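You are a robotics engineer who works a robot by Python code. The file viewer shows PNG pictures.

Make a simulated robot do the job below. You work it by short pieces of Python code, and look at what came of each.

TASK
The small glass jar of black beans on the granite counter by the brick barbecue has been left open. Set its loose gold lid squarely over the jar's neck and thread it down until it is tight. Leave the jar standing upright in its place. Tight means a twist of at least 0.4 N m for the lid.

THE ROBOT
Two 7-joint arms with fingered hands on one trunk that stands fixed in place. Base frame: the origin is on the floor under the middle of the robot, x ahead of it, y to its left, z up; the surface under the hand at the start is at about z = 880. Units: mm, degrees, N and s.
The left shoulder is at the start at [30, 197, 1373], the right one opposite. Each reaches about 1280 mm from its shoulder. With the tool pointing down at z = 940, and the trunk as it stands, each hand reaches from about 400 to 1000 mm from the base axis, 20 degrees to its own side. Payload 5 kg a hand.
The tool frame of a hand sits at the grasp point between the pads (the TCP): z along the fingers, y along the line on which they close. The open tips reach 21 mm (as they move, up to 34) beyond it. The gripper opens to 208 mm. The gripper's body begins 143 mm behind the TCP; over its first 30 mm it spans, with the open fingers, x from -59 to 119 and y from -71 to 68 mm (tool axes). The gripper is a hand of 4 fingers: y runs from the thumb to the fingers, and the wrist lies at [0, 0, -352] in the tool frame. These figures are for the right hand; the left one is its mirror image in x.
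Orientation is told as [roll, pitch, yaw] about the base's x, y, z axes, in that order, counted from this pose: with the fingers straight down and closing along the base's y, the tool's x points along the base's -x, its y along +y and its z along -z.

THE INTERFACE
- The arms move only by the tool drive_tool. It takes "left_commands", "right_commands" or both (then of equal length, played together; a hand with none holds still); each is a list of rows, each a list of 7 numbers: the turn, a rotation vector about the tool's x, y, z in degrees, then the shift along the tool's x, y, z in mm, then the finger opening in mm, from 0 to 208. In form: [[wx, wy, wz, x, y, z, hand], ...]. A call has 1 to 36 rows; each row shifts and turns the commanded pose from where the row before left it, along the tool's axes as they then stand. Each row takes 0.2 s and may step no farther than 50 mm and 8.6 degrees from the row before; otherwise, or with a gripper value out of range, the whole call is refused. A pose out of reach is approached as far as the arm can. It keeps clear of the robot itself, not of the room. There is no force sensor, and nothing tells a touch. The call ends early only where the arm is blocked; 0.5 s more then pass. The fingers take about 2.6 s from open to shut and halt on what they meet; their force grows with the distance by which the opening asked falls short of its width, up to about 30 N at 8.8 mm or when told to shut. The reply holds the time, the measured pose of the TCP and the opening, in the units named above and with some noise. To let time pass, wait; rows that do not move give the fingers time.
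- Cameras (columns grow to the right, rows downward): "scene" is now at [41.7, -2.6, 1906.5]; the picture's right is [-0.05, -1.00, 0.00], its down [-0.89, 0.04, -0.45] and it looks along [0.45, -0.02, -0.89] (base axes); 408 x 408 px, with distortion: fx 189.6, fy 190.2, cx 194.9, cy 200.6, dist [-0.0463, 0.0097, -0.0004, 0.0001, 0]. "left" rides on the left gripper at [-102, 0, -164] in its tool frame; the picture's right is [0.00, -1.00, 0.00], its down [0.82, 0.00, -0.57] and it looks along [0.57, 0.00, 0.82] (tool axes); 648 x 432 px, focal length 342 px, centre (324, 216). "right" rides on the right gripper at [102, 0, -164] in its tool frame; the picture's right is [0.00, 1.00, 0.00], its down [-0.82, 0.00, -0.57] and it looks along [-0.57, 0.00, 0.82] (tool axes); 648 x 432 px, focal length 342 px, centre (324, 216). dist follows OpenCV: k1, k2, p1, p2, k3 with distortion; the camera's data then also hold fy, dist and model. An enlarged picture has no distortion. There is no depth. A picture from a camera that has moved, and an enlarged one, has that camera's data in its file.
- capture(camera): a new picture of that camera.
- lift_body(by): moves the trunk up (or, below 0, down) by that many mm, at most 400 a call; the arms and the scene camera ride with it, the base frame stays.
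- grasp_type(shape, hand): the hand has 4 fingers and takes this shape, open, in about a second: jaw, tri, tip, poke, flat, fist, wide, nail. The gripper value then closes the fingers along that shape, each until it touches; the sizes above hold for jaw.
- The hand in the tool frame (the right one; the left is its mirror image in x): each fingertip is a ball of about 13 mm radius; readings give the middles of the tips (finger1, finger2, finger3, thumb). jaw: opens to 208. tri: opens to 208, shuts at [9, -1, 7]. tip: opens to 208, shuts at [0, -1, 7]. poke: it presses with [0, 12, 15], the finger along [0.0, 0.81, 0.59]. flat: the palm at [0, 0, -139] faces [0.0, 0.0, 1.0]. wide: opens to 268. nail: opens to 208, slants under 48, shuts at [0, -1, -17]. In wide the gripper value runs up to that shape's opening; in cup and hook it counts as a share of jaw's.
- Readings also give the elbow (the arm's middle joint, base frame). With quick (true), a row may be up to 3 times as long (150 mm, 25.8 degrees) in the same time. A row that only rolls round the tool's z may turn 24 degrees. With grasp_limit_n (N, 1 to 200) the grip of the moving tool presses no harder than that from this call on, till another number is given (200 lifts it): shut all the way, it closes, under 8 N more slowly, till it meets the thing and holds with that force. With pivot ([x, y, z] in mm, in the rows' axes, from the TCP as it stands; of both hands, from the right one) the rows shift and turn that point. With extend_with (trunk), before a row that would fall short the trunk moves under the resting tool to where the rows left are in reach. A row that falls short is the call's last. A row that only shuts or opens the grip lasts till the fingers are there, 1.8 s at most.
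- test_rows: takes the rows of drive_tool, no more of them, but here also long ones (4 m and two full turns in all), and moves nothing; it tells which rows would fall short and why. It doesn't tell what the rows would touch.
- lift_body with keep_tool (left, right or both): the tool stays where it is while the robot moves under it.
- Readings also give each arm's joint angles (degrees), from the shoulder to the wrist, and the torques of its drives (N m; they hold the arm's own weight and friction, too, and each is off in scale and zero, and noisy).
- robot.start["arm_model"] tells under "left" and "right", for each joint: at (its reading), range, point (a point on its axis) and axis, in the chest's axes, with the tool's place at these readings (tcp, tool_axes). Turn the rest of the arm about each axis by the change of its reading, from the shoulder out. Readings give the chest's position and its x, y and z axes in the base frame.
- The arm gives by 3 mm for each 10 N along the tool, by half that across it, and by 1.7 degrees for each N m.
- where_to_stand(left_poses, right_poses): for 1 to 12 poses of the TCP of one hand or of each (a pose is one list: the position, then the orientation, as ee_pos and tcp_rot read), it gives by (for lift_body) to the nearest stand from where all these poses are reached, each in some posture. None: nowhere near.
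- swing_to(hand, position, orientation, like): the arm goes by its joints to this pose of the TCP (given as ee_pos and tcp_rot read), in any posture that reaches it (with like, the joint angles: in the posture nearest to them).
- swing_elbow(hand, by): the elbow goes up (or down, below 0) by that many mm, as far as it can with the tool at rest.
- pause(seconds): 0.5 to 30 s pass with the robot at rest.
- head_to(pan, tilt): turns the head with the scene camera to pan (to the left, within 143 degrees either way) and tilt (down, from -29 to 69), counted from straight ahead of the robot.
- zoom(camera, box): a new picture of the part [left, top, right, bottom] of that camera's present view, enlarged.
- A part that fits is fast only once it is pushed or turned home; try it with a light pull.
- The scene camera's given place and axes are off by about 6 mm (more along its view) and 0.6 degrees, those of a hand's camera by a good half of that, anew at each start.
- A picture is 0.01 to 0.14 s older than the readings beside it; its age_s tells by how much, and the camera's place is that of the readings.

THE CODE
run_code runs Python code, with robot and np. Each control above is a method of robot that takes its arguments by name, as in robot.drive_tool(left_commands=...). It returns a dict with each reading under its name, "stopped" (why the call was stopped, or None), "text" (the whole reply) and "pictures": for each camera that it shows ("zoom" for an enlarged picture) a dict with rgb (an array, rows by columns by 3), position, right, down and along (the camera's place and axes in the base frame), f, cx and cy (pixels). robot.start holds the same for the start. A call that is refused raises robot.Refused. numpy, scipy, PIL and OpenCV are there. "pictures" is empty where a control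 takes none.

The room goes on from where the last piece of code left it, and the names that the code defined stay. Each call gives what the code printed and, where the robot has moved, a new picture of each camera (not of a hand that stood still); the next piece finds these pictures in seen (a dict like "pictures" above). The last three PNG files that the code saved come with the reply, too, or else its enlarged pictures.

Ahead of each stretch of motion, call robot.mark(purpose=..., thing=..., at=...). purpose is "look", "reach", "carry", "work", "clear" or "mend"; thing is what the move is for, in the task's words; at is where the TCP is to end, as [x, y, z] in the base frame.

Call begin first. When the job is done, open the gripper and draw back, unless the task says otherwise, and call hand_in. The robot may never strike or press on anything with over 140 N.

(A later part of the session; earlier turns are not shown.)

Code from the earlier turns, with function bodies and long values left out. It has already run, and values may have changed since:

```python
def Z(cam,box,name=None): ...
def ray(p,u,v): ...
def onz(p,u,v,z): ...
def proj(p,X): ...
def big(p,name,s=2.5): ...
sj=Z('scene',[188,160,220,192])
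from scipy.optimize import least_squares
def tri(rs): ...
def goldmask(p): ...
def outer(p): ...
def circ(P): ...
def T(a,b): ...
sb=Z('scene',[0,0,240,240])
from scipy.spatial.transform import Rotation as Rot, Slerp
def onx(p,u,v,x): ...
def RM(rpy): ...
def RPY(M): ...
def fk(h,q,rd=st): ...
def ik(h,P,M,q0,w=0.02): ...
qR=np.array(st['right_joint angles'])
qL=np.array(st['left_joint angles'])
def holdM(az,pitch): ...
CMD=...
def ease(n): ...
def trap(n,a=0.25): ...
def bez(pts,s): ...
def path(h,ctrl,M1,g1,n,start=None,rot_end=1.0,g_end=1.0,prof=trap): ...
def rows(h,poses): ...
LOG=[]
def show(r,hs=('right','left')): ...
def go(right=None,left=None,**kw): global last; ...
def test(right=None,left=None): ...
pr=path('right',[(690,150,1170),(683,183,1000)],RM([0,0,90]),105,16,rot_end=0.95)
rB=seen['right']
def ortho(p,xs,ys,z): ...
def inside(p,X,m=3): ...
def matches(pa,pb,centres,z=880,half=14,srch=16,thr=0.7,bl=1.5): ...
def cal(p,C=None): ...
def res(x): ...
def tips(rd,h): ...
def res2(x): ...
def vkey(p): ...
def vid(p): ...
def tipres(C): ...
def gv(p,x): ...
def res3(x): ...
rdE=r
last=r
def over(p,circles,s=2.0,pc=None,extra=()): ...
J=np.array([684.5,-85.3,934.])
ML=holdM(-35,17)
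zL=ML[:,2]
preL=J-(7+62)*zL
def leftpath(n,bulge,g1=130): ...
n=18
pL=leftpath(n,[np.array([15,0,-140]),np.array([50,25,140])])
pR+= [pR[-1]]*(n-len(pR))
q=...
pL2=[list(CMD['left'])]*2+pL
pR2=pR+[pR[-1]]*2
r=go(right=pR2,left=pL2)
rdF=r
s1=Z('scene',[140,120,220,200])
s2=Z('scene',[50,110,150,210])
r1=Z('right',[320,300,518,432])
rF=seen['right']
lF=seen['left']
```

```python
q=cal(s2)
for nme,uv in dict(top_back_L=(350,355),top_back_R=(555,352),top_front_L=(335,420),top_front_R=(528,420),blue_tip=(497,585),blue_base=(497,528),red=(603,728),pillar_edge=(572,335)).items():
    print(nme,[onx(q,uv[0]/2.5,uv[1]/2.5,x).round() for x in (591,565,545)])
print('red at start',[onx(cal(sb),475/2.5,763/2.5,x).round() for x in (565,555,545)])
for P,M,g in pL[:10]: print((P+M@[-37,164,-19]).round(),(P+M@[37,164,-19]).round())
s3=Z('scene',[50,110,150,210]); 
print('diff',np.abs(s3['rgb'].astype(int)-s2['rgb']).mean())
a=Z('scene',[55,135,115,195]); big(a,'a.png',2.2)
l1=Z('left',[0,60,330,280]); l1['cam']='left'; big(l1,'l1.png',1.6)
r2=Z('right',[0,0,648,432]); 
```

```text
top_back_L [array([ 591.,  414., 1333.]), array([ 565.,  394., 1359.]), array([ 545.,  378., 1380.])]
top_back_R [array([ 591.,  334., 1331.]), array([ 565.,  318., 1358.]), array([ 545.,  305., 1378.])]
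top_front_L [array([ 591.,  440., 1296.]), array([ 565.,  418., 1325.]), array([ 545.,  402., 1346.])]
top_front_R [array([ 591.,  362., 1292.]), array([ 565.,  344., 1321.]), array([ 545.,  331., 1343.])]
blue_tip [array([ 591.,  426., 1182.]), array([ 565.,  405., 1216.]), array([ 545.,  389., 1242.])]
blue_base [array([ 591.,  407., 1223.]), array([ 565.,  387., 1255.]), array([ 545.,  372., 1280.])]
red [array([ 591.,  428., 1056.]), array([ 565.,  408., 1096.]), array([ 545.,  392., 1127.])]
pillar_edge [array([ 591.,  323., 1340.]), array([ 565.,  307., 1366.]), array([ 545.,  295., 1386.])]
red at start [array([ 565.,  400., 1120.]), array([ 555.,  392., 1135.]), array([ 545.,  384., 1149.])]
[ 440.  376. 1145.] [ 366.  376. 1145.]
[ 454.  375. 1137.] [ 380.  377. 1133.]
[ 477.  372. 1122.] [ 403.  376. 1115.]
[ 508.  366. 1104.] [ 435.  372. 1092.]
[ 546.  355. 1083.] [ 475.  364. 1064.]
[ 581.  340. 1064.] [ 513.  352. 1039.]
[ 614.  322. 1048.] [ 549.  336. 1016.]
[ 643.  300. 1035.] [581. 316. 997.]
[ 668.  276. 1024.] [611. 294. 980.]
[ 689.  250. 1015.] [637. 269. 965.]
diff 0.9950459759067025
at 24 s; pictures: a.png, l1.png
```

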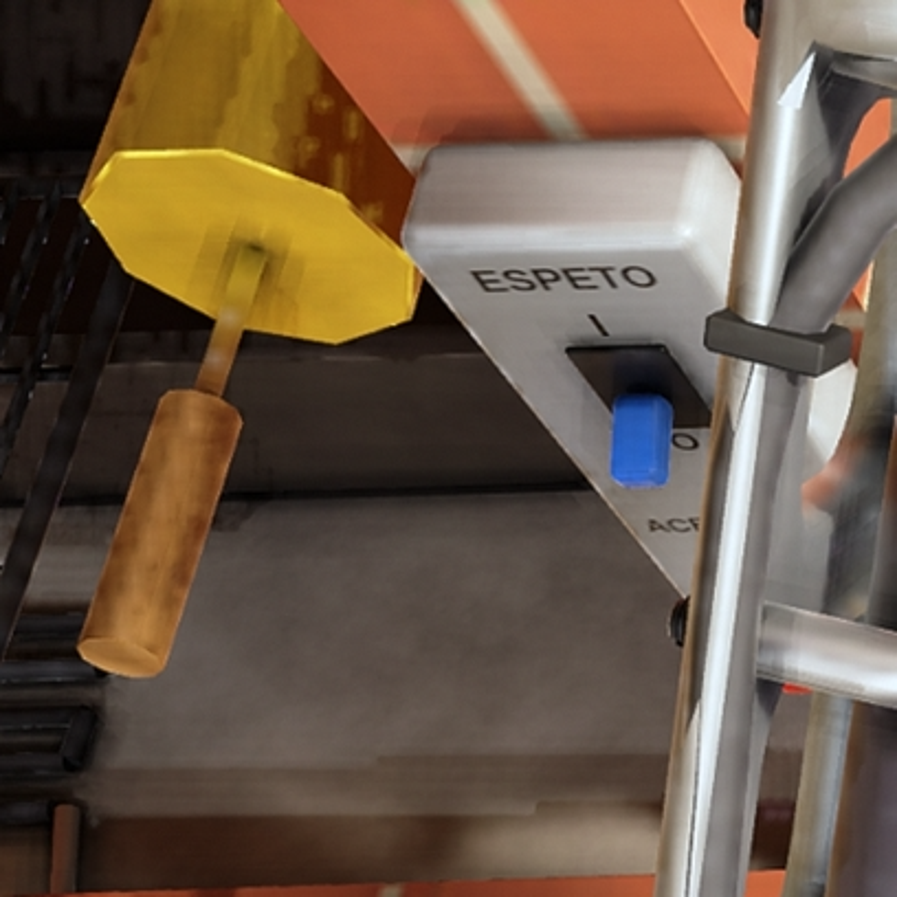

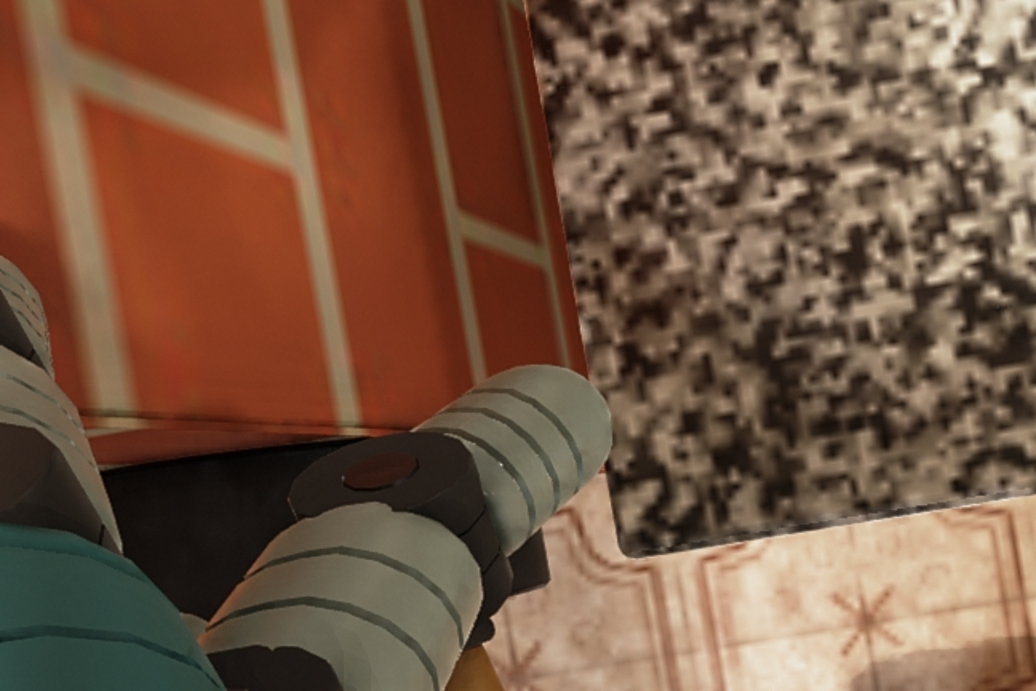

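```python
def ony(p,u,v,y):
    d=ray(p,u,v); return p['position']+d*(y-p['position'][1])/d[1]
q=cal(r1)
for nme,uv in dict(box_top_back=(235,497),box_front=(365,390),box_front_low=(357,175),knob_top=(378,348),knob_bot=(378,255),knob_front=(391,300),pillar=(245,640),tip=(345,435)).items():
    print(nme,[ony(q,uv[0]/1.5,uv[1]/1.5,y).round() for y in (312,323,360)])
print('tip proj',proj(q,tips(rdF,'left'))*1.5)
r=robot.pause(seconds=0.5); show(r); last=r
print(tips(r,'left').round())
b=Z('right',[340,320,440,420]); b['cam']='right'; big(b,'b.png',1.5)
big(rB,'rB.png',1.6)
c=Z('scene',[100,180,190,270]); big(c,'c.png',2.2)
```

```text
box_top_back [array([589., 312., 962.]), array([587., 323., 957.]), array([579., 360., 938.])]
box_front [array([544., 312., 927.]), array([541., 323., 921.]), array([530., 360., 900.])]
box_front_low [array([534., 312., 849.]), array([531., 323., 841.]), array([519., 360., 814.])]
knob_top [array([538., 312., 913.]), array([534., 323., 906.]), array([523., 360., 884.])]
knob_bot [array([532., 312., 880.]), array([529., 323., 872.]), array([517., 360., 848.])]
knob_front [array([531., 312., 896.]), array([527., 323., 889.]), array([515., 360., 866.])]
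pillar [array([ 590.,  312., 1001.]), array([588., 323., 996.]), array([580., 360., 980.])]
tip [array([553., 312., 942.]), array([550., 323., 936.]), array([539., 360., 916.])]
tip proj [[231.43 754.15]
 [337.82 446.99]
 [431.43 609.25]
 [634.36 -62.47]]
t 26.6 stopped None
right [683.7, -82.8, 1047.3] [-0.1, -0.4, 94.9] cmd [ 686.  -86. 1045.] [ 0.  0. 95.] open 0.1 jaw
   tips [[36.9, 1.1, 5.6], [0.0, 15.9, 10.3], [-36.6, 0.3, 5.4], [-0.6, -6.3, 2.1]]
   q [-6.6, 43.3, 4.8, 99.9, -32.8, 45.1, -149.8] tau [-16.75, -47.33, 9.34, -13.88, -0.36, 0.63, 0.03] elbow [385.6, -263.6, 1686.9]
left [554.4, 144.2, 990.7] [1.2, -32.5, -9.9] cmd [560.8 144.2 991.4] [  1.3 -33.9  -6.8] open 162.6 tip
   tips [[-37.1, 163.9, -19.4], [0.0, 94.7, 9.4], [37.3, 164.0, -20.6], [-0.2, -96.4, 6.5]]
   q [-45.1, 52.0, -48.5, 147.4, -21.0, -39.7, 114.4] tau [-10.94, -25.96, -5.81, -2.99, 0.92, -2.49, -0.1] elbow [332.2, 46.9, 1714.9]
[[ 601.  302. 1030.]
 [ 575.  237.  984.]
 [ 539.  313.  991.]
 [ 543.   49.  984.]]
at 29 s; pictures: scene, b.png, rB.png, c.png
```

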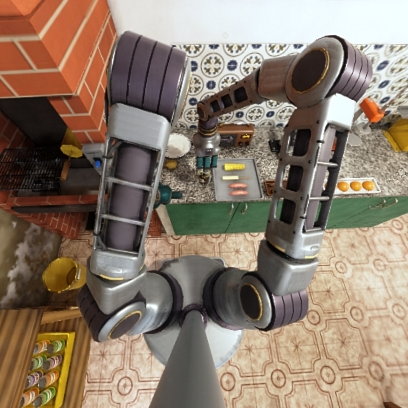

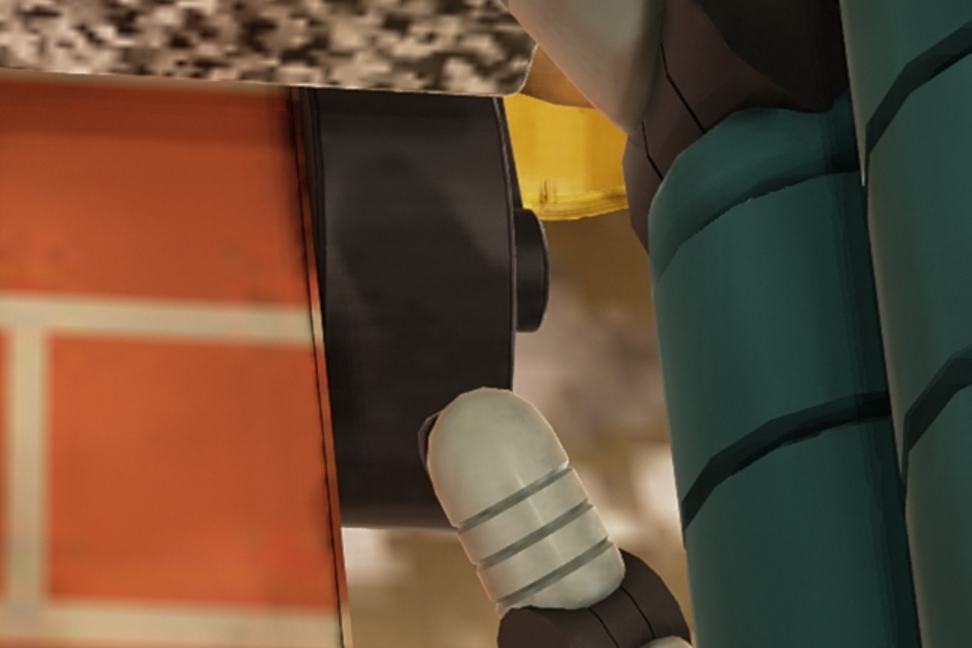

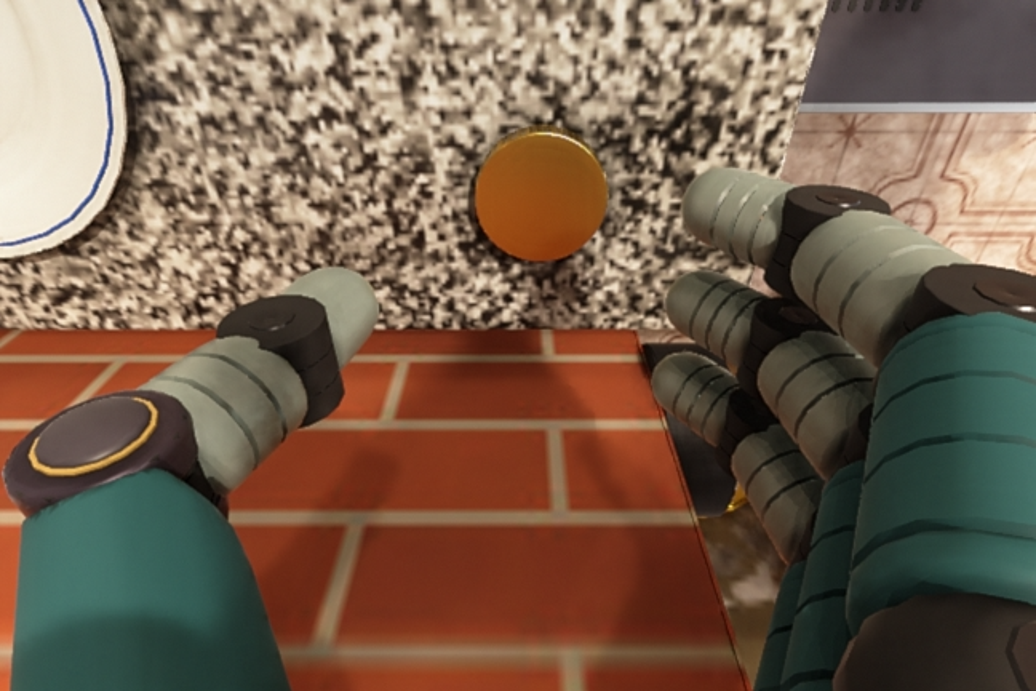

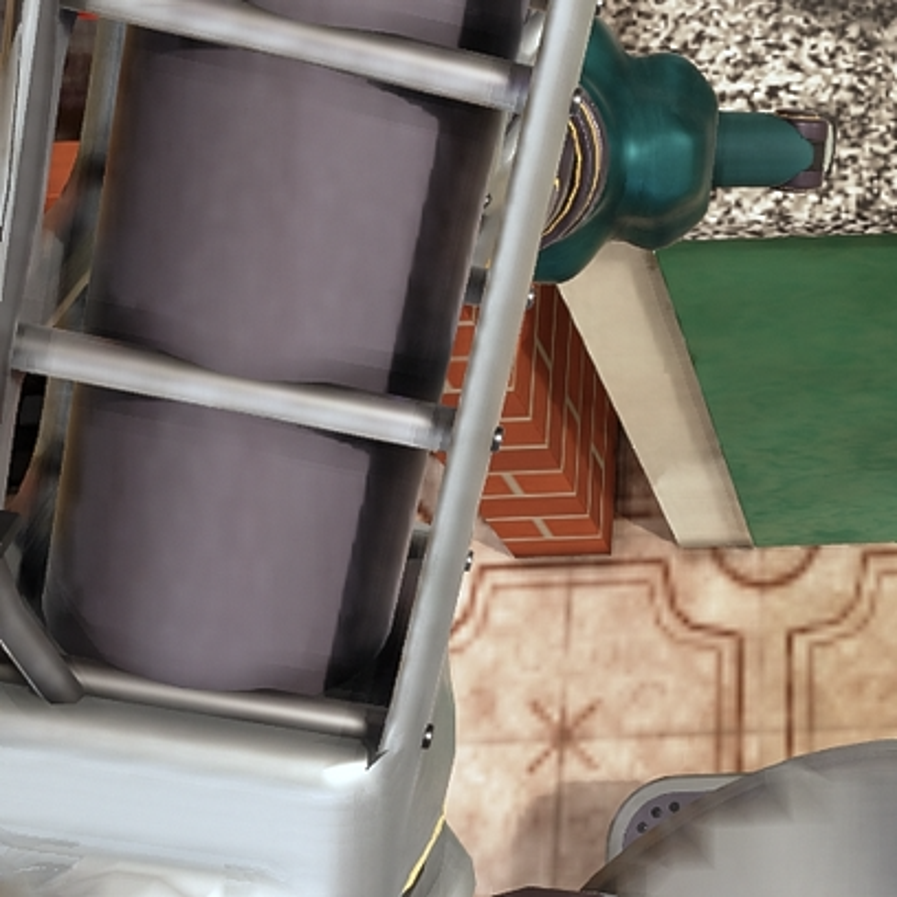

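```python
t=robot.test_rows(left_commands=[[0,0,0,0,0,0,160]],right_commands=[[0,0,0,0,0,0,0]]); print(t['text'])
s4=Z('scene',[156,128,200,178]); s4['cam']='scene'; big(s4,'s4.png',2.4); print(s4['rgb'].shape)
sjj=Z('scene',[188,160,220,192]); sjj['cam']='scene'; big(sjj,'sjj.png',2)
print(s4['position'],s4['along'],sj['position'],sj['along'])
```

```text
every row is in reach
left fingertips at the last pose, as now bent (base frame): [[580.0, 305.0, 1039.0], [556.0, 238.0, 992.0], [521.0, 315.0, 996.0], [525.0, 51.0, 990.0]]
right fingertips at the last pose, as now bent (base frame): [[686.0, -117.0, 1043.0], [668.0, -81.0, 1038.0], [679.0, -43.0, 1043.0], [690.0, -80.0, 1045.0]]
(408, 408, 3)
[  42.8   -3.6 1906.5] [ 0.45 -0.02 -0.89] [  41.7   -2.6 1906.5] [ 0.45 -0.02 -0.89]
at 33 s; pictures: scene, s4.png, sjj.png
```

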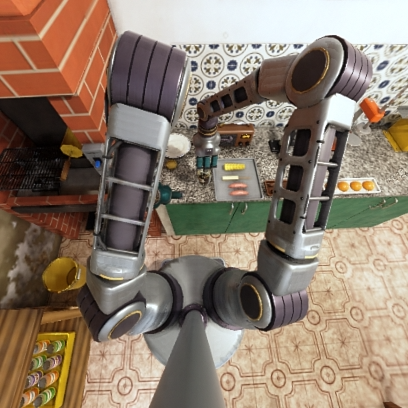

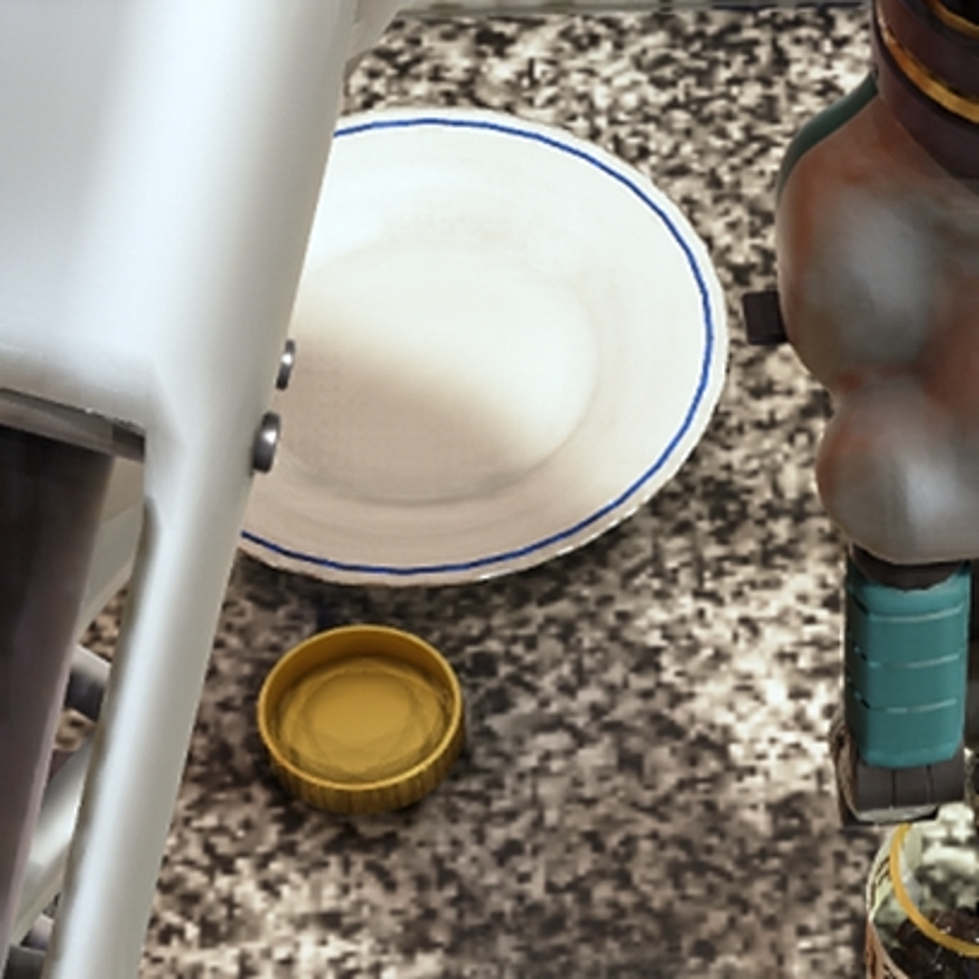

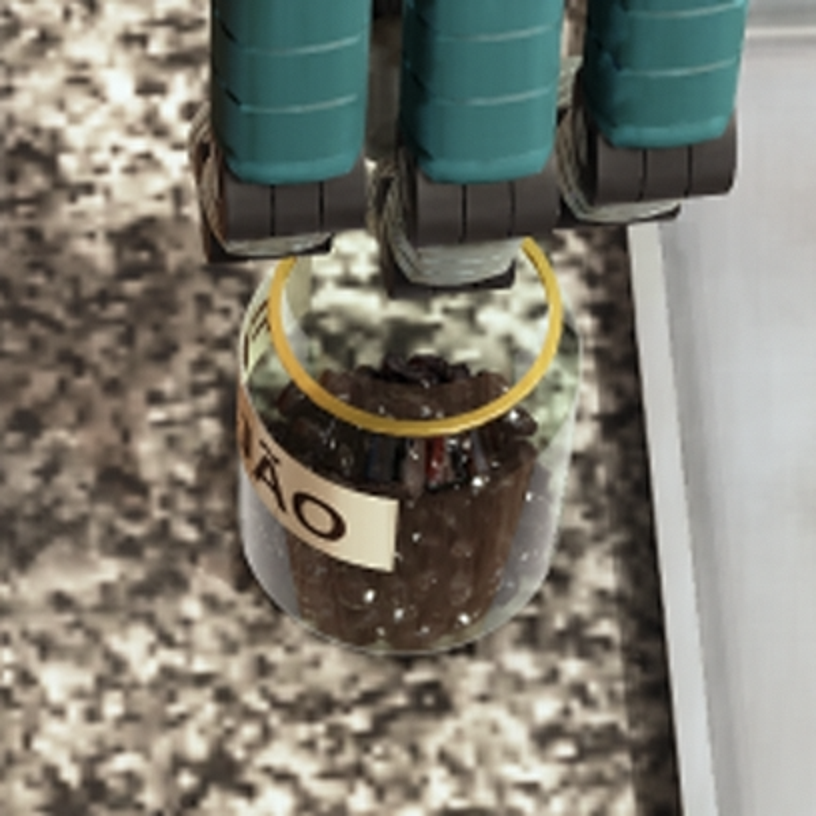

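```python
import re, ast
def cmd_tips(h,row):
    t=robot.test_rows(**{h+'_commands':[row]})['text']
    return np.array(ast.literal_eval(re.search(h+r' fingertips at the last pose.*?: (\[\[.*\]\])',t).group(1)))
def sync(h,rd):
    g=float(CMD[h][2]); T0=cmd_tips(h,[0,0,0,0,0,0,g])
    ax=[(cmd_tips(h,[0,0,0]+list(3000.*e)+[g])-T0).mean(0)/3000 for e in (np.array([1.,0,0]),np.array([0,0,1.]))]
    M=np.c_[ax[0],np.cross(ax[1],ax[0]),ax[1]]; U,_,V=np.linalg.svd(M); M=U@V
    P=(T0-np.array(rd[h+'_fingertips'])@M.T).mean(0); CMD[h]=[P,M,g]; print(h,'cmd',P,RPY(M))
for h in('left','right'): sync(h,last)
q=cal(s4)
rim=np.array([(258,710),(275,668),(320,633),(365,625),(420,640),(455,675),(462,708),(440,757),(400,780),(355,786),(300,772),(268,742)])/2.4
bot=np.array([(275,778),(310,803),(355,812),(405,806),(445,780),(464,740)])/2.4
for z in (881,895,898): print(z,'rim',np.array(circ(np.array([onz(q,*u,z) for u in rim]))),'bot',np.array(circ(np.array([onz(q,*u,z) for u in bot]))))
pl=np.array([(340,120),(440,108),(560,133),(670,205),(725,320),(700,430),(620,520),(500,578),(400,587),(300,572),(243,548)])/2.4
plF=np.array([(0,158),(40,160),(100,180),(140,208),(0,262),(60,292),(100,301)])
for z in (895,905,915): print(z,'plate',np.array(circ(np.array([onz(q,*u,z) for u in pl]))),np.array(circ(np.array([onz(cal(rF),*u,z) for u in plF]))))
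def jac(h,q):
    p,m,_=fk(h,q); Jm=np.zeros((6,7))
    for i in range(7):
        d=np.zeros(7); d[i]=.01; p2,m2,_=fk(h,q+d); Jm[:,i]=np.r_[p2-p,300*Rot.from_matrix(m2@m.T).as_rotvec()]/.01
    return p,m,Jm
def follow(h,q,poses,lam=.1):
    out=[]; q=np.array(q,float)
    for P,M,g in poses:
        for it in range(12):
            p,m,Jm=jac(h,q); e=np.r_[P-p,300*Rot.from_matrix(M@m.T).as_rotvec()]
            dq=Jm.T@np.linalg.solve(Jm@Jm.T+lam**2*np.eye(6),e); q=q+dq*min(1,2/max(1e-9,np.abs(dq).max()))
        out.append(q.copy())
    return out
print(follow('right',qR,pr)[-1],LOG[0]['right_joint angles'])
print(follow('right',rdE['right_joint angles'],pR)[-1],rdF['right_joint angles'])
for q_ in follow('left',qL,pL)[3:11]: print(q_.round(),fk('left',q_)[2][3].round())
```

```text
Traceback (most recent call last):
  File "code24", line 11, in <module>
    for h in('left','right'): sync(h,last)
                              ~~~~^^^^^^^^
  File "code24", line 8, in sync
    ax=[(cmd_tips(h,[0,0,0]+list(3000.*e)+[g])-T0).mean(0)/3000 for e in (np.array([1.,0,0]),np.array([0,0,1.]))]
         ~~~~~~~~^^^^^^^^^^^^^^^^^^^^^^^^^^^^^
  File "code24", line 4, in cmd_tips
    t=robot.test_rows(**{h+'_commands':[row]})['text']
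      ~~~~~~~~~~~~~~~^^^^^^^^^^^^^^^^^^^^^^^^^
Refused: 3000.0 is not a number from -1500 to 1500
at 35 s; pictures: scene
```

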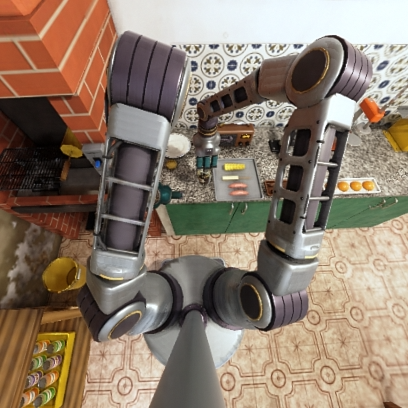

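```python
def sync(h,rd):
    g=float(CMD[h][2]); T0=cmd_tips(h,[0,0,0,0,0,0,g])
    ax=[(cmd_tips(h,[0,0,0]+[float(v) for v in 1000.*e]+[g])-T0).mean(0)/1000 for e in (np.array([1.,0,0]),np.array([0,0,1.]))]
    M=np.c_[ax[0],np.cross(ax[1],ax[0]),ax[1]]; U,_,V=np.linalg.svd(M); M=U@V
    P=(T0-np.array(rd[h+'_fingertips'])@M.T).mean(0); CMD[h]=[P,M,g]; print(h,'cmd',P,RPY(M))
for h in('left','right'): sync(h,last)
q=cal(s4)
rim=np.array([(258,710),(275,668),(320,633),(365,625),(420,640),(455,675),(462,708),(440,757),(400,780),(355,786),(300,772),(268,742)])/2.4
bot=np.array([(275,778),(310,803),(355,812),(405,806),(445,780),(464,740)])/2.4
for z in (881,895,898): print(z,'rim',np.array(circ(np.array([onz(q,*u,z) for u in rim]))),'bot',np.array(circ(np.array([onz(q,*u,z) for u in bot]))))
pl=np.array([(340,120),(440,108),(560,133),(670,205),(725,320),(700,430),(620,520),(500,578),(400,587),(300,572),(243,548)])/2.4
plF=np.array([(0,158),(40,160),(100,180),(140,208),(0,262),(60,292),(100,301)])
for z in (895,905,915): print(z,'plate',np.array(circ(np.array([onz(q,*u,z) for u in pl]))),np.array(circ(np.array([onz(cal(rF),*u,z) for u in plF]))))
def jac(h,q):
    p,m,_=fk(h,q); Jm=np.zeros((6,7))
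    for i in range(7):
        d=np.zeros(7); d[i]=.01; p2,m2,_=fk(h,q+d); Jm[:,i]=np.r_[p2-p,300*Rot.from_matrix(m2@m.T).as_rotvec()]/.01
    return p,m,Jm
def follow(h,q,poses,lam=.1):
    out=[]; q=np.array(q,float)
    for P,M,g in poses:
        for it in range(12):
            p,m,Jm=jac(h,q); e=np.r_[P-p,300*Rot.from_matrix(M@m.T).as_rotvec()]
            dq=Jm.T@np.linalg.solve(Jm@Jm.T+lam**2*np.eye(6),e); q=q+dq*min(1,2/max(1e-9,np.abs(dq).max()))
            if np.linalg.norm(e)<.2: break
        out.append(q.copy())
    return out
print(follow('right',qR,pr)[-1],LOG[0]['right_joint angles'])
print(follow('right',rdE['right_joint angles'],pR)[-1],rdF['right_joint angles'])
for q_ in follow('left',qL,pL)[3:11]: print(q_.round(),fk('left',q_)[2][3].round())
```

```text
left cmd [536.23 146.29 997.43] [  1.68 -35.82  -9.99]
right cmd [ 683.49  -80.15 1048.1 ] [-0.08 -0.56 94.93]
881 rim [821.23 119.08  34.01   0.53] bot [811.32 117.89  34.64   0.47]
895 rim [810.53 117.35  33.54   0.52] bot [800.75 116.18  34.16   0.47]
898 rim [808.23 116.98  33.44   0.52] bot [798.49 115.81  34.06   0.46]
895 plate [969.26 100.19 109.32   0.84] [974.96  98.58 107.26   2.03]
905 plate [960.02  99.13 108.22   0.83] [966.02  89.73 103.89   1.96]
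915 plate [950.78  98.07 107.12   0.83] [957.08  80.88 100.52   1.9 ]
[ -25.12   62.84    4.67   80.97  -29.13   49.87 -130.76] [-25.3, 61.7, 4.7, 82.7, -29.3, 49.2, -130.3]
[  -6.02   44.54    4.99   98.5   -33.42   45.79 -149.87] [-6.2, 43.3, 5.0, 99.8, -32.5, 45.1, -150.3]
[ -6.  16.  -6. 143. -57.  21. 138.] [ 200.  338. 1799.]
[-14.  21. -15. 143. -81.  12. 159.] [ 234.  310. 1793.]
[ -12.   23.  -14.  143. -105.   11.  182.] [ 251.  308. 1784.]
[   1.   26.   -0.  143. -129.   18.  202.] [ 277.  344. 1757.]
[  15.   35.   13.  142. -153.   31.  216.] [ 331.  391. 1693.]
[  19.   41.   16.  142. -163.   38.  219.] [ 358.  409. 1652.]
[  22.   46.   18.  141. -171.   45.  220.] [ 381.  422. 1611.]
[  24.   52.   19.  140. -179.   51.  221.] [ 400.  432. 1569.]
at 39 s; pictures: scene
```

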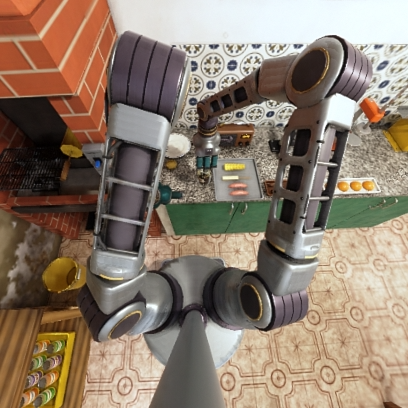

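```python
def seg(a,b,r,n=5): return [np.r_[a+(b-a)*t,r] for t in np.linspace(0,1,n)]
def hand_sph(h,P,M,g,shape):
    sx=1 if h=='right' else -1; S=[]; A=np.array
    for x in(-25,25):
        for y in(-36,36): S.append(A([x,y,-178,42.]))
    S+=seg(A([0,0,-230.]),A([0,0,-352.]),53,4); S.append(A([102*sx,0,-164,24.])); S.append(A([75*sx,0,-170,18.]))
    for x in(-37,0,37):
        t,tz=(164,-19) if(shape=='tip' and x) else (g/2+13,8)
        pip=A([x,min(.45*t+68,128),-58-.18*(t-45)]); tip=A([x,t,tz]); dip=(pip+tip)/2+[0,3,3]
        S+=seg(A([x,45,-139.]),pip,17)+seg(pip,dip,15,3)+seg(dip,tip,13,3)
    t=g/2+15; pip=A([0,-(.45*t+72),-62-.18*(t-45)]); tip=A([0,-t,6.]); dip=(pip+tip)/2+[0,-2,2]
    S+=seg(A([0,-50,-139.]),pip,20)+seg(pip,dip,17,3)+seg(dip,tip,15,3)
    S=A(S); S[:,:3]=P+S[:,:3]@M.T; return S
def arm_sph(h,q):
    p=fk(h,q)[2]; return np.array(seg(p[1],p[3],65,6)+seg(p[3],p[5],58,8)+[np.r_[p[3],78]])
BOX={'counter':([528,-2000,0],[1150,266,881]),'pillar':([589,315,0],[1200,1200,2200]),'switch':([540,328,1085],[600,425,1338]),'blower':([515,316,780],[600,440,960]),'tray':([545,-440,881],[862,-150,903]),'food':([570,-390,881],[830,-200,925]),'sponge':([865,-135,881],[980,-60,915])}
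CYL={'jar':(684.5,-85.3,40,957),'neck':(684.5,-85.3,34.5,987),'plate':(960,99,109,910)}
def envc(S,skip=()):
    o={}
    for k,(a,b) in BOX.items(): o[k]=(np.linalg.norm(np.maximum(0,np.maximum(np.array(a)-S[:,:3],S[:,:3]-np.array(b))),axis=1)-S[:,3]).min()
    for k,(x,y,R,z) in CYL.items(): o[k]=(np.hypot(np.maximum(0,np.hypot(S[:,0]-x,S[:,1]-y)-R),np.maximum(0,S[:,2]-z))-S[:,3]).min()
    k=min((k for k in o if k not in skip),key=o.get); return k,int(round(o[k]))
def pairc(A,B): return int(round((np.linalg.norm(A[:,None,:3]-B[None,:,:3],axis=2)-A[:,None,3]-B[None,:,3]).min()))
def audit(pr,pl,qr=None,ql=None,step=1,skip=(),gr=None,gl=None):
    n=len(pr or pl); pr=pr or [CMD['right']]*n; pl=pl or [CMD['left']]*n
    Qr=follow('right',last['right_joint angles'] if qr is None else qr,pr); Ql=follow('left',last['left_joint angles'] if ql is None else ql,pl)
    for i in list(range(0,n-1,step))+[n-1]:
        HR=hand_sph('right',pr[i][0],pr[i][1],max(pr[i][2],gr or 0),'jaw'); HL=hand_sph('left',pl[i][0],pl[i][1],max(pl[i][2],gl or 0),'tip'); AR=arm_sph('right',Qr[i]); AL=arm_sph('left',Ql[i])
        print(i+1,'L',pl[i][0].round().astype(int),Ql[i].round().astype(int),envc(HL,skip),envc(AL),'| R',pr[i][0].round().astype(int),'j7',int(Qr[i][6]),envc(np.r_[HR,AR],skip),'| hands',pairc(HR,HL),'arms',pairc(np.r_[HR,AR],AL))
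    return Qr[-1],Ql[-1]
def rollz(M,a): return M@Rot.from_rotvec([0,0,np.radians(a)]).as_matrix()
def Lpose(P,az,pitch,roll,g): return [np.array(P,float),rollz(holdM(az,pitch),roll),g]
from scipy.interpolate import PchipInterpolator as PC
def keys(ks,n0=0):
    ks=np.array(ks,float); t=np.r_[ks[0,0]-1,ks[:,0],ks[-1,0]+1]; v=np.r_[ks[:1,1:],ks[:,1:],ks[-1:,1:]]
    return PC(t,v)(np.arange(int(ks[0,0])+1,int(ks[-1,0])+1))
def Ldec(M):
    z=M[:,2]; az=np.degrees(np.arctan2(z[1],z[0])); pt=np.degrees(-np.arcsin(z[2])); D=holdM(az,pt).T@M
    return az,pt,np.degrees(np.arctan2(D[1,0],D[0,0]))
a0,p0,r0=Ldec(CMD['left'][1]); print(a0,p0,r0, Ldec(RM(last['left_tcp_rot'])))
P0=CMD['left'][0]
KL=keys([[0,*P0,a0,p0,r0,160],[3,585,112,992,-12,52,r0,135],[8,618,92,1008,-22,37,5,100],[13,600,100,1035,-31,17,40,92],[18,590,105,1040,-35,3,125,92],[22,590,105,1028,-35,0,180,92]])
pL=[Lpose(k[:3],*k[3:]) for k in KL]
LID=np.array([810.5,117.,881])
pR=path('right',[(760,-20,1075),(811,117,1075),(811,117,975)],RM([0,0,15]),92,14,rot_end=.9); pR+=[pR[-1]]*(len(pL)-len(pR))
qq=audit(pR,pL); t=test(right=pR,left=pL)
```

```text
-7.133092285472037 54.14905967773239 2.3197055633747965 (np.float64(-7.667413223230466), np.float64(57.48028079639004), np.float64(1.8828069735743072))
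1 L [547 139 996] [-46  55 -48 150 -18 -47 113] ('pillar', 6) ('switch', 198) | R [ 686  -78 1049] j7 -149 ('neck', 41) | hands 119 arms 139
2 L [568 124 993] [-46  56 -47 147 -18 -46 113] ('pillar', 22) ('switch', 188) | R [ 695  -70 1052] j7 -145 ('neck', 44) | hands 104 arms 127
3 L [585 112 992] [-45  56 -47 145 -19 -47 113] ('pillar', 21) ('switch', 181) | R [ 708  -57 1056] j7 -140 ('neck', 48) | hands 102 arms 112
4 L [595 106 993] [-44  57 -47 144 -20 -49 112] ('pillar', 27) ('switch', 177) | R [ 726  -37 1060] j7 -133 ('neck', 52) | hands 103 arms 92
5 L [604 101 996] [-43  59 -47 144 -21 -54 110] ('pillar', 33) ('switch', 174) | R [ 742  -15 1063] j7 -125 ('neck', 56) | hands 102 arms 70
6 L [611  96 999] [-42  60 -47 144 -21 -60 108] ('pillar', 38) ('switch', 171) | R [ 756    7 1063] j7 -118 ('neck', 70) | hands 104 arms 47
7 L [ 616   93 1004] [-40  62 -47 145 -22 -67 105] ('pillar', 42) ('switch', 168) | R [ 770   30 1061] j7 -110 ('neck', 91) | hands 105 arms 24
8 L [ 618   92 1008] [-38  64 -47 145 -23 -74 103] ('pillar', 45) ('switch', 167) | R [ 783   54 1056] j7 -103 ('neck', 117) | hands 87 arms 3
9 L [ 617   93 1013] [-36  67 -47 145 -24 -81  99] ('pillar', 47) ('switch', 167) | R [ 794   76 1046] j7 -95 ('plate', 122) | hands 67 arms -19
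10 L [ 613   94 1020] [-34  71 -48 145 -25 -91  93] ('pillar', 50) ('switch', 169) | R [ 803   96 1031] j7 -87 ('pillar', 105) | hands 40 arms -43
11 L [ 608   96 1026] [ -32   75  -50  145  -26 -100   85] ('pillar', 53) ('switch', 170) | R [ 809  111 1009] j7 -82 ('plate', 82) | hands 41 arms -63
12 L [ 604   98 1032] [ -31   80  -51  144  -25 -109   77] ('pillar', 56) ('switch', 169) | R [811 116 990] j7 -78 ('plate', 65) | hands 53 arms -68
13 L [ 600  100 1035] [ -30   85  -53  143  -23 -116   69] ('pillar', 63) ('switch', 169) | R [811 117 979] j7 -77 ('plate', 55) | hands 57 arms -57
14 L [ 597  101 1037] [ -30   90  -54  142  -20 -123   60] ('pillar', 75) ('switch', 170) | R [811 117 975] j7 -77 ('plate', 51) | hands 64 arms -33
15 L [ 595  103 1038] [ -31   97  -55  140  -13 -129   49] ('counter', 59) ('switch', 171) | R [811 117 975] j7 -77 ('plate', 51) | hands 68 arms 9
16 L [ 592  104 1039] [ -32  102  -57  138   -5 -134   37] ('counter', 48) ('switch', 172) | R [811 117 975] j7 -77 ('plate', 51) | hands 78 arms 50
17 L [ 591  105 1040] [ -33  108  -58  136    3 -136   25] ('counter', 50) ('switch', 174) | R [811 117 975] j7 -77 ('plate', 51) | hands 93 arms 73
18 L [ 590  105 1040] [ -34  112  -59  135   11 -137   15] ('counter', 61) ('blower', 177) | R [811 117 975] j7 -77 ('plate', 51) | hands 107 arms 84
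19 L [ 590  105 1038] [ -36  116  -59  134   18 -137    5] ('blower', 77) ('blower', 174) | R [811 117 975] j7 -77 ('plate', 51) | hands 110 arms 96
20 L [ 590  105 1034] [ -38  120  -60  133   26 -135   -7] ('blower', 70) ('blower', 170) | R [811 117 975] j7 -77 ('plate', 51) | hands 102 arms 102
21 L [ 590  105 1030] [ -40  124  -60  133   32 -133  -16] ('blower', 63) ('blower', 167) | R [811 117 975] j7 -77 ('plate', 51) | hands 99 arms 108
22 L [ 590  105 1028] [ -41  125  -60  132   34 -132  -20] ('counter', 61) ('blower', 166) | R [811 117 975] j7 -77 ('plate', 51) | hands 98 arms 110
right_commands max turn 8.182201674022881 max step 26.989289321450713
left_commands max turn 19.54694341351821 max step 26.278717039185285
left hand would fall short: row 1, 2, 3, 4, 5, 6, 7, 8, 9, 10, 11, 12, 13, 14, 15, 16, 17, 18, 19, 20, 21, 22 (row 1: joint 4 at its end (1 is at the shoulder); short by 13.0 mm and 1.0 degrees; another posture of the arm reaches the last pose; with extend_with the robot looks for a place from which the rows are in reach)
left fingertips at the last pose, as now bent (base frame): [[479.0, -18.0, 991.0], [543.0, 23.0, 1028.0], [479.0, -18.0, 1065.0], [650.0, 180.0, 1028.0]]
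right fingertips at the last pose, as now bent (base frame): [[775.0, 108.0, 970.0], [807.0, 132.0, 965.0], [847.0, 128.0, 970.0], [813.0, 111.0, 972.0]]
at 42 s; pictures: scene
```

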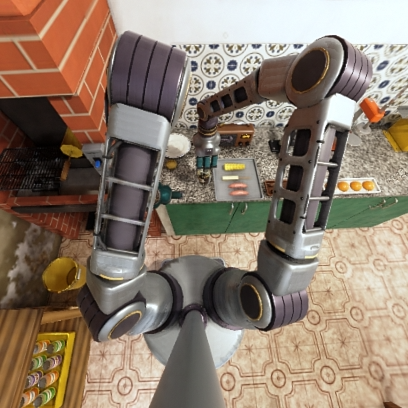

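```python
def nullwalk(h,q,P,M,n,d):
    out=[]; q=np.array(q,float); prev=None
    for i in range(n):
        q=follow(h,q,[[P,M,0]]*6)[-1]; out.append(q.copy())
        nv=np.linalg.svd(jac(h,q)[2])[2][-1]
        if prev is None: nv=nv*np.sign(nv[0])*d
        elif nv@prev<0: nv=-nv
        prev=nv; q=q+nv*12
    return out
WAIT=Lpose([595,105,1028],-35,0,180,92)
fam=nullwalk('left',[-5,85,0,125,-20,-100,-115],WAIT[0],WAIT[1],12,1)
for q_ in fam:
    AL=arm_sph('left',q_); print(q_.round(),fk('left',q_)[2][3].round(),envc(AL))
free=[Lpose(k[:3],*k[3:]) for k in keys([[0,*P0,a0,p0,r0,160],[1,566,128,993,-9,56,r0,150],[4,600,100,1005,-13,53,r0,92]])]
qr_,qf=audit(None,free); t=test(left=free)
def audit_joint(q0,q1,g):
    HR=np.r_[hand_sph('right',*CMD['right'][:2],CMD['right'][2],'jaw'),arm_sph('right',last['right_joint angles'])]
    for s_ in np.linspace(0,1,11):
        q_=q0+(q1-q0)*s_; P,M,pts=fk('left',q_); HL=hand_sph('left',P,M,g,'tip'); AL=arm_sph('left',q_)
        print(round(s_,1),P.round(),np.round(Ldec(M)),envc(HL),envc(AL),'vs right',pairc(HR,HL),pairc(HR,AL))
for k in (3,6): print(fam[k].round()); audit_joint(qf,fam[k],92)
```

```text
[   6.   75.  -28.  132.  -54. -115. -109.] [ 497.  293. 1429.] ('pillar', 17)
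[  12.   72.  -23.  132.  -58. -109. -113.] [ 483.  343. 1434.] ('pillar', 28)
[  19.   70.  -17.  132.  -61. -103. -116.] [ 464.  392. 1434.] ('switch', 44)
[  26.   68.  -11.  132.  -65.  -97. -120.] [ 441.  438. 1430.] ('switch', 58)
[  33.   68.   -5.  132.  -67.  -91. -123.] [ 414.  482. 1422.] ('switch', 84)
[  40.   67.    1.  132.  -70.  -84. -125.] [ 383.  521. 1409.] ('switch', 120)
[  47.   68.    7.  132.  -72.  -77. -127.] [ 348.  556. 1393.] ('switch', 153)
[  54.   69.   13.  132.  -74.  -71. -130.] [ 310.  587. 1372.] ('blower', 161)
[  61.   71.   19.  132.  -76.  -64. -132.] [ 270.  613. 1348.] ('blower', 161)
[  67.   73.   25.  132.  -77.  -57. -134.] [ 227.  632. 1320.] ('blower', 161)
[  74.   77.   31.  132.  -79.  -49. -136.] [ 183.  645. 1288.] ('blower', 161)
[  80.   81.   36.  132.  -80.  -42. -138.] [ 137.  650. 1253.] ('blower', 161)
1 L [566 128 993] [-46  54 -48 146 -20 -40 114] ('pillar', 18) ('switch', 181) | R [ 683  -80 1048] j7 -150 ('neck', 40) | hands 98 arms 149
2 L [583 115 996] [-46  53 -47 144 -21 -39 114] ('pillar', 20) ('switch', 176) | R [ 683  -80 1048] j7 -150 ('neck', 40) | hands 83 arms 149
3 L [ 595  104 1002] [-46  54 -47 143 -21 -40 114] ('pillar', 28) ('switch', 175) | R [ 683  -80 1048] j7 -150 ('neck', 40) | hands 72 arms 148
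4 L [ 600  100 1005] [-46  54 -47 143 -21 -41 113] ('pillar', 33) ('switch', 174) | R [ 683  -80 1048] j7 -150 ('neck', 40) | hands 68 arms 147
left_commands max turn 2.6288821517712284 max step 35.22176751284653
left hand would fall short: row 1, 2, 3, 4 (row 1: joint 4 at its end (1 is at the shoulder); short by 35.0 mm and 3.0 degrees; another posture of the arm reaches the last pose; with extend_with the robot looks for a place from which the rows are in reach)
left fingertips at the last pose, as now bent (base frame): [[659.0, 253.0, 1047.0], [630.0, 190.0, 1000.0], [602.0, 269.0, 1003.0], [579.0, 6.0, 998.0]]
[  26.   68.  -11.  132.  -65.  -97. -120.]
0.0 [ 600.  100. 1005.] [-13.  53.   2.] ('pillar', 33) ('switch', 174) vs right 68 147
0.1 [599.  92. 980.] [-20.  52.  19.] ('pillar', 54) ('switch', 157) vs right 94 167
0.2 [596.  83. 960.] [-28.  50.  34.] ('counter', 37) ('switch', 143) vs right 89 180
0.3 [592.  72. 945.] [-34.  47.  50.] ('counter', 13) ('switch', 132) vs right 106 198
0.4 [588.  62. 937.] [-39.  42.  67.] ('counter', -5) ('switch', 123) vs right 52 220
0.5 [585.  54. 936.] [-42.  37.  84.] ('counter', -12) ('pillar', 86) vs right 5 246
0.6 [585.  50. 943.] [-44.  30. 102.] ('counter', -11) ('pillar', 53) vs right 4 264
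0.7 [586.  51. 956.] [-44.  23. 121.] ('counter', 2) ('pillar', 37) vs right 11 264
0.8 [589.  60. 976.] [-42.  16. 141.] ('counter', 31) ('pillar', 41) vs right 48 264
0.9 [ 592.   77. 1000.] [-39.   8. 160.] ('counter', 75) ('pillar', 52) vs right 81 264
1.0 [ 595.  105. 1028.] [-35.   0. 180.] ('counter', 57) ('switch', 58) vs right 98 264
[  47.   68.    7.  132.  -72.  -77. -127.]
0.0 [ 600.  100. 1005.] [-13.  53.   2.] ('pillar', 33) ('switch', 174) vs right 68 147
0.1 [583.  94. 964.] [-22.  55.  17.] ('counter', 52) ('switch', 157) vs right 96 173
0.2 [565.  84. 930.] [-32.  54.  31.] ('counter', 13) ('switch', 145) vs right 95 195
0.3 [549.  70. 907.] [-40.  52.  44.] ('counter', 15) ('pillar', 133) vs right 100 224
0.4 [538.  54. 895.] [-47.  47.  59.] ('counter', 22) ('pillar', 83) vs right 40 261
0.5 [533.  39. 894.] [-50.  41.  76.] ('counter', 14) ('pillar', 50) vs right 24 264
0.6 [535.  30. 905.] [-51.  34.  94.] ('counter', -8) ('pillar', 47) vs right 20 264
0.7 [545.  29. 925.] [-49.  26. 115.] ('counter', -17) ('pillar', 61) vs right 28 264
0.8 [561.  40. 954.] [-46.  17. 136.] ('counter', 6) ('switch', 83) vs right 66 264
0.9 [579.  65. 989.] [-41.   9. 158.] ('counter', 60) ('switch', 112) vs right 91 264
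1.0 [ 595.  105. 1028.] [-35.   0. 180.] ('counter', 57) ('switch', 153) vs right 98 264
at 44 s; pictures: scene
```

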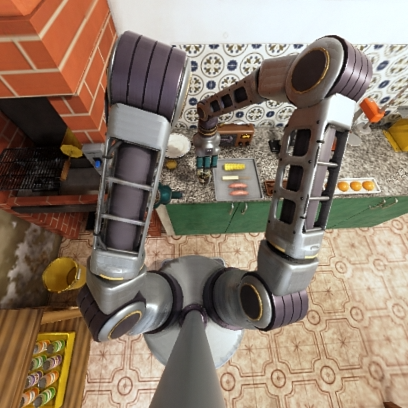

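```python
for P,az,pt in [([572,122,990],-9,58),([574,122,988],-9,61),([570,120,985],-9,62),([560,125,960],-9,60)]:
    one=[Lpose(P,az,pt,r0,150)]
    print(P,follow('left',last['left_joint angles'],one)[-1].round(1),envc(hand_sph('left',*one[0],'tip')))
    t=test(left=one)
```

```text
[572, 122, 990] [-46.   52.6 -46.7 143.6 -21.3 -35.5 115.5] ('pillar', 23)
left_commands max turn 4.279459498701832 max step 43.87400412297561
left hand would fall short: row 1 (row 1: joint 4 at its end (1 is at the shoulder); short by 44.0 mm and 4.0 degrees; another posture of the arm reaches the last pose; with extend_with the robot looks for a place from which the rows are in reach)
left fingertips at the last pose, as now bent (base frame): [[624.0, 278.0, 1030.0], [595.0, 214.0, 984.0], [562.0, 291.0, 991.0], [557.0, 27.0, 983.0]]
[574, 122, 988] [-45.   50.7 -45.7 141.4 -24.  -29.5 116.9] ('pillar', 21)
left_commands max turn 7.100462946577677 max step 45.88842093955163
left hand would fall short: row 1 (row 1: joint 4 at its end (1 is at the shoulder); short by 46.0 mm and 7.0 degrees; another posture of the arm reaches the last pose; with extend_with the robot looks for a place from which the rows are in reach)
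left fingertips at the last pose, as now bent (base frame): [[628.0, 278.0, 1027.0], [596.0, 214.0, 982.0], [564.0, 291.0, 991.0], [559.0, 27.0, 981.0]]
[570, 120, 985] [-44.9  50.6 -45.2 141.2 -24.3 -28.2 117.3] ('pillar', 26)
left_commands max turn 8.06952001144452 max step 44.568389644616175
left hand would fall short: row 1 (row 1: joint 4 at its end (1 is at the shoulder); short by 44.0 mm and 8.0 degrees; another posture of the arm reaches the last pose; with extend_with the robot looks for a place from which the rows are in reach)
left fingertips at the last pose, as now bent (base frame): [[624.0, 276.0, 1023.0], [592.0, 212.0, 979.0], [560.0, 289.0, 989.0], [554.0, 25.0, 978.0]]
[560, 125, 960] [-43.7  56.  -44.9 143.  -21.1 -36.9 115.9] ('blower', 9)
left_commands max turn 6.141320516768123 max step 49.19005376008576
left hand would fall short: row 1 (row 1: joint 4 at its end (1 is at the shoulder); short by 49.0 mm and 6.0 degrees; another posture of the arm reaches the last pose; with extend_with the robot looks for a place from which the rows are in reach)
left fingertips at the last pose, as now bent (base frame): [[613.0, 281.0, 999.0], [583.0, 217.0, 954.0], [550.0, 294.0, 962.0], [545.0, 30.0, 953.0]]
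at 47 s; pictures: scene
```

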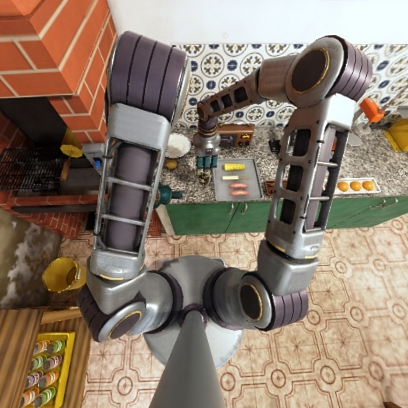

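```python
qm=np.array(last['left_joint angles'])
HRs=np.r_[hand_sph('right',*CMD['right'][:2],0,'jaw'),arm_sph('right',last['right_joint angles'])]
def score(q0,q1,g=162):
    env=[];oth=[];Ps=[]
    for s_ in np.linspace(0,1,13):
        q_=q0+(q1-q0)*s_; P,M,pts=fk('left',q_); HL=hand_sph('left',P,M,g,'tip'); AL=arm_sph('left',q_)
        env.append(min(envc(HL)[1],envc(AL)[1])); oth.append(pairc(HRs,np.r_[HL,AL])); Ps.append(P)
    Ps=np.array(Ps); return env,min(oth),int(Ps[:,2].min()),int(np.linalg.norm(np.diff(Ps,axis=0),axis=1).sum())
def solve(h,pose,q0,j1):
    def f(q):
        p,m,_=fk(h,q); return np.r_[p-pose[0],300*Rot.from_matrix(m@pose[1].T).as_rotvec(),3*(q[0]-j1)]
    return least_squares(f,q0,method='lm').x
C={}
for key in [(600,110,1060,-35,20,0,25),(600,110,1090,-35,20,0,25),(600,110,1090,-35,10,0,35),(590,120,1100,-35,10,60,35),(590,120,1100,-35,0,0,40),(600,110,1050,-35,35,0,20),(600,110,1050,-35,35,0,35),(580,130,1120,-35,0,180,40)]:
    pose=Lpose(key[:3],*key[3:6],162); q1=solve('left',pose,np.array([30,60,0,135,-70,-70,70.-key[5]]),key[6]); C[key]=(pose,q1)
    print(key,q1.round(),fk('left',q1)[2][3].round(),score(qm,q1))
```

```text
(600, 110, 1060, -35, 20, 0, 25) [ 25.  47.  -3. 144. -51. -68.  63.] [ 371.  451. 1595.] ([-2, 3, 7, 19, 31, 31, 31, 36, 46, 62, 57, 47, 33], 74, 953, 207)
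(600, 110, 1090, -35, 20, 0, 25) [ 25.  42.  -2. 146. -51. -65.  65.] [ 349.  451. 1627.] ([-2, 4, 9, 22, 34, 40, 43, 51, 65, 64, 57, 47, 33], 66, 962, 221)
(600, 110, 1090, -35, 10, 0, 35) [ 35.  51.   3. 142. -59. -74.  59.] [ 356.  503. 1548.] ([-2, 1, 12, 28, 20, 14, 15, 24, 39, 61, 72, 56, 35], 65, 943, 275)
(590, 120, 1100, -35, 10, 60, 35) [ 35.  49.   1. 144. -61. -74.   0.] [ 348.  503. 1563.] ([-2, 6, 14, 32, 53, 62, 76, 75, 74, 75, 82, 73, 61], 115, 948, 266)
(590, 120, 1100, -35, 0, 0, 40) [ 40.  57.   2. 139. -69. -82.  57.] [ 357.  530. 1488.] ([-2, 0, 15, 24, 9, 1, 2, 12, 30, 55, 77, 56, 28], 75, 934, 309)
(600, 110, 1050, -35, 35, 0, 20) [ 20.  37.   1. 145. -38. -46.  65.] [ 333.  423. 1670.] ([-2, 4, 6, 16, 27, 37, 44, 49, 54, 54, 51, 44, 34], 80, 960, 188)
(600, 110, 1050, -35, 35, 0, 35) [ 35.  39.  17. 145. -31. -41.  53.] [ 307.  485. 1639.] ([-2, -1, 8, 22, 24, 19, 19, 25, 37, 55, 62, 50, 34], 80, 940, 254)
(580, 130, 1120, -35, 0, 180, 40) [  40.   54.    1.  141.  -70.  -83. -122.] [ 346.  531. 1513.] ([-2, 6, 37, 67, 70, 63, 43, 14, 13, 48, 85, 61, 30], 28, 942, 304)
at 47 s; pictures: none, as the robot has not moved
```

```python
key=(590,112,1098,-35,12,65,33)
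pose=Lpose(key[:3],*key[3:6],162); q1=solve('left',pose,np.array([30,60,0,135,-70,-70,70.-key[5]]),key[6])
sc_=score(qm,q1); print(q1.round(),sc_)
if min(sc_[0][1:])>3 and sc_[1]>50 and sc_[2]>944:
    robot.mark(purpose='mend',thing='gold lid',at=[590,112,1098])
    r=robot.swing_to(hand='left',position=[float(v) for v in pose[0]],orientation=[float(v) for v in RPY(pose[1])],like=[float(v) for v in q1])
    CMD['left']=list(pose); last=r; show(r); print(r['chest position'],r['chest axes'])
    sync('left',r); sync('right',r)
```

```text
[ 33.  48.   1. 145. -58. -73.  -5.] ([-2, 8, 14, 33, 55, 67, 77, 75, 73, 72, 78, 81, 68], 115, 950, 260)
t 54.4 stopped None
right [684.5, -80.5, 1047.4] [-0.1, -0.4, 94.9] cmd [ 683.49  -80.15 1048.1 ] [-0.08 -0.56 94.93] open 0.1 jaw
   tips [[36.9, 1.1, 5.6], [0.0, 15.9, 10.3], [-36.6, 0.3, 5.4], [-0.6, -6.3, 2.1]]
   q [-6.4, 43.3, 5.2, 99.9, -33.0, 45.3, -149.6] tau [-16.65, -47.14, 9.59, -13.92, -0.38, 0.56, 0.02] elbow [384.8, -262.4, 1686.7]
left [590.7, 110.0, 1098.0] [76.6, -24.7, -119.5] cmd [ 590.  112. 1098.] [  76.8   -24.42 -119.46] open 162.6 tip
   tips [[-37.1, 163.9, -19.4], [0.0, 94.7, 9.4], [37.3, 164.0, -20.6], [-0.2, -96.4, 6.5]]
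   q [33.3, 47.3, 1.0, 145.7, -58.1, -73.1, -4.9] tau [-11.01, -32.72, 10.14, 5.17, -2.21, -4.67, -0.07] elbow [348.3, 489.5, 1574.2]
[5.7, 1.5, 1370.4] [[1.0, 0.0, -0.0038], [0.0, 1.0, -0.0008], [0.0038, 0.0008, 1.0]]
left cmd [ 589.97  112.18 1097.96] [  76.81  -24.43 -119.45]
right cmd [ 683.49  -80.15 1048.1 ] [-0.08 -0.56 94.93]
at 57 s; pictures: scene, left
```

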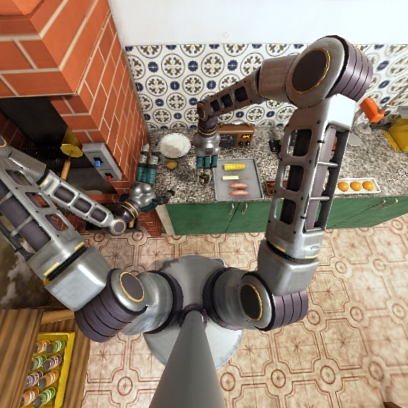

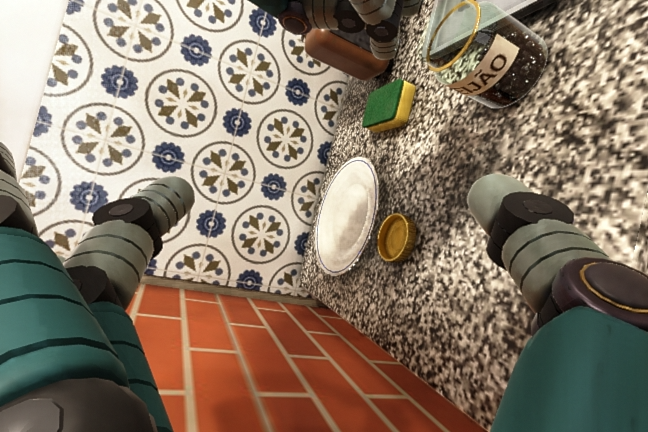

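```python
lG=seen['left']; lG['cam']='left'
a=Z('scene',[60,130,130,200]); big(a,'a.png',2.2)
ljG=Z('left',[400,0,562,108]); ljG['cam']='left'; big(ljG,'ljG.png',1.7)
llG=Z('left',[344,202,452,274]); llG['cam']='left'; big(llG,'llG.png',1.5)
```

```text
at 61 s; pictures: a.png, ljG.png, llG.png
```

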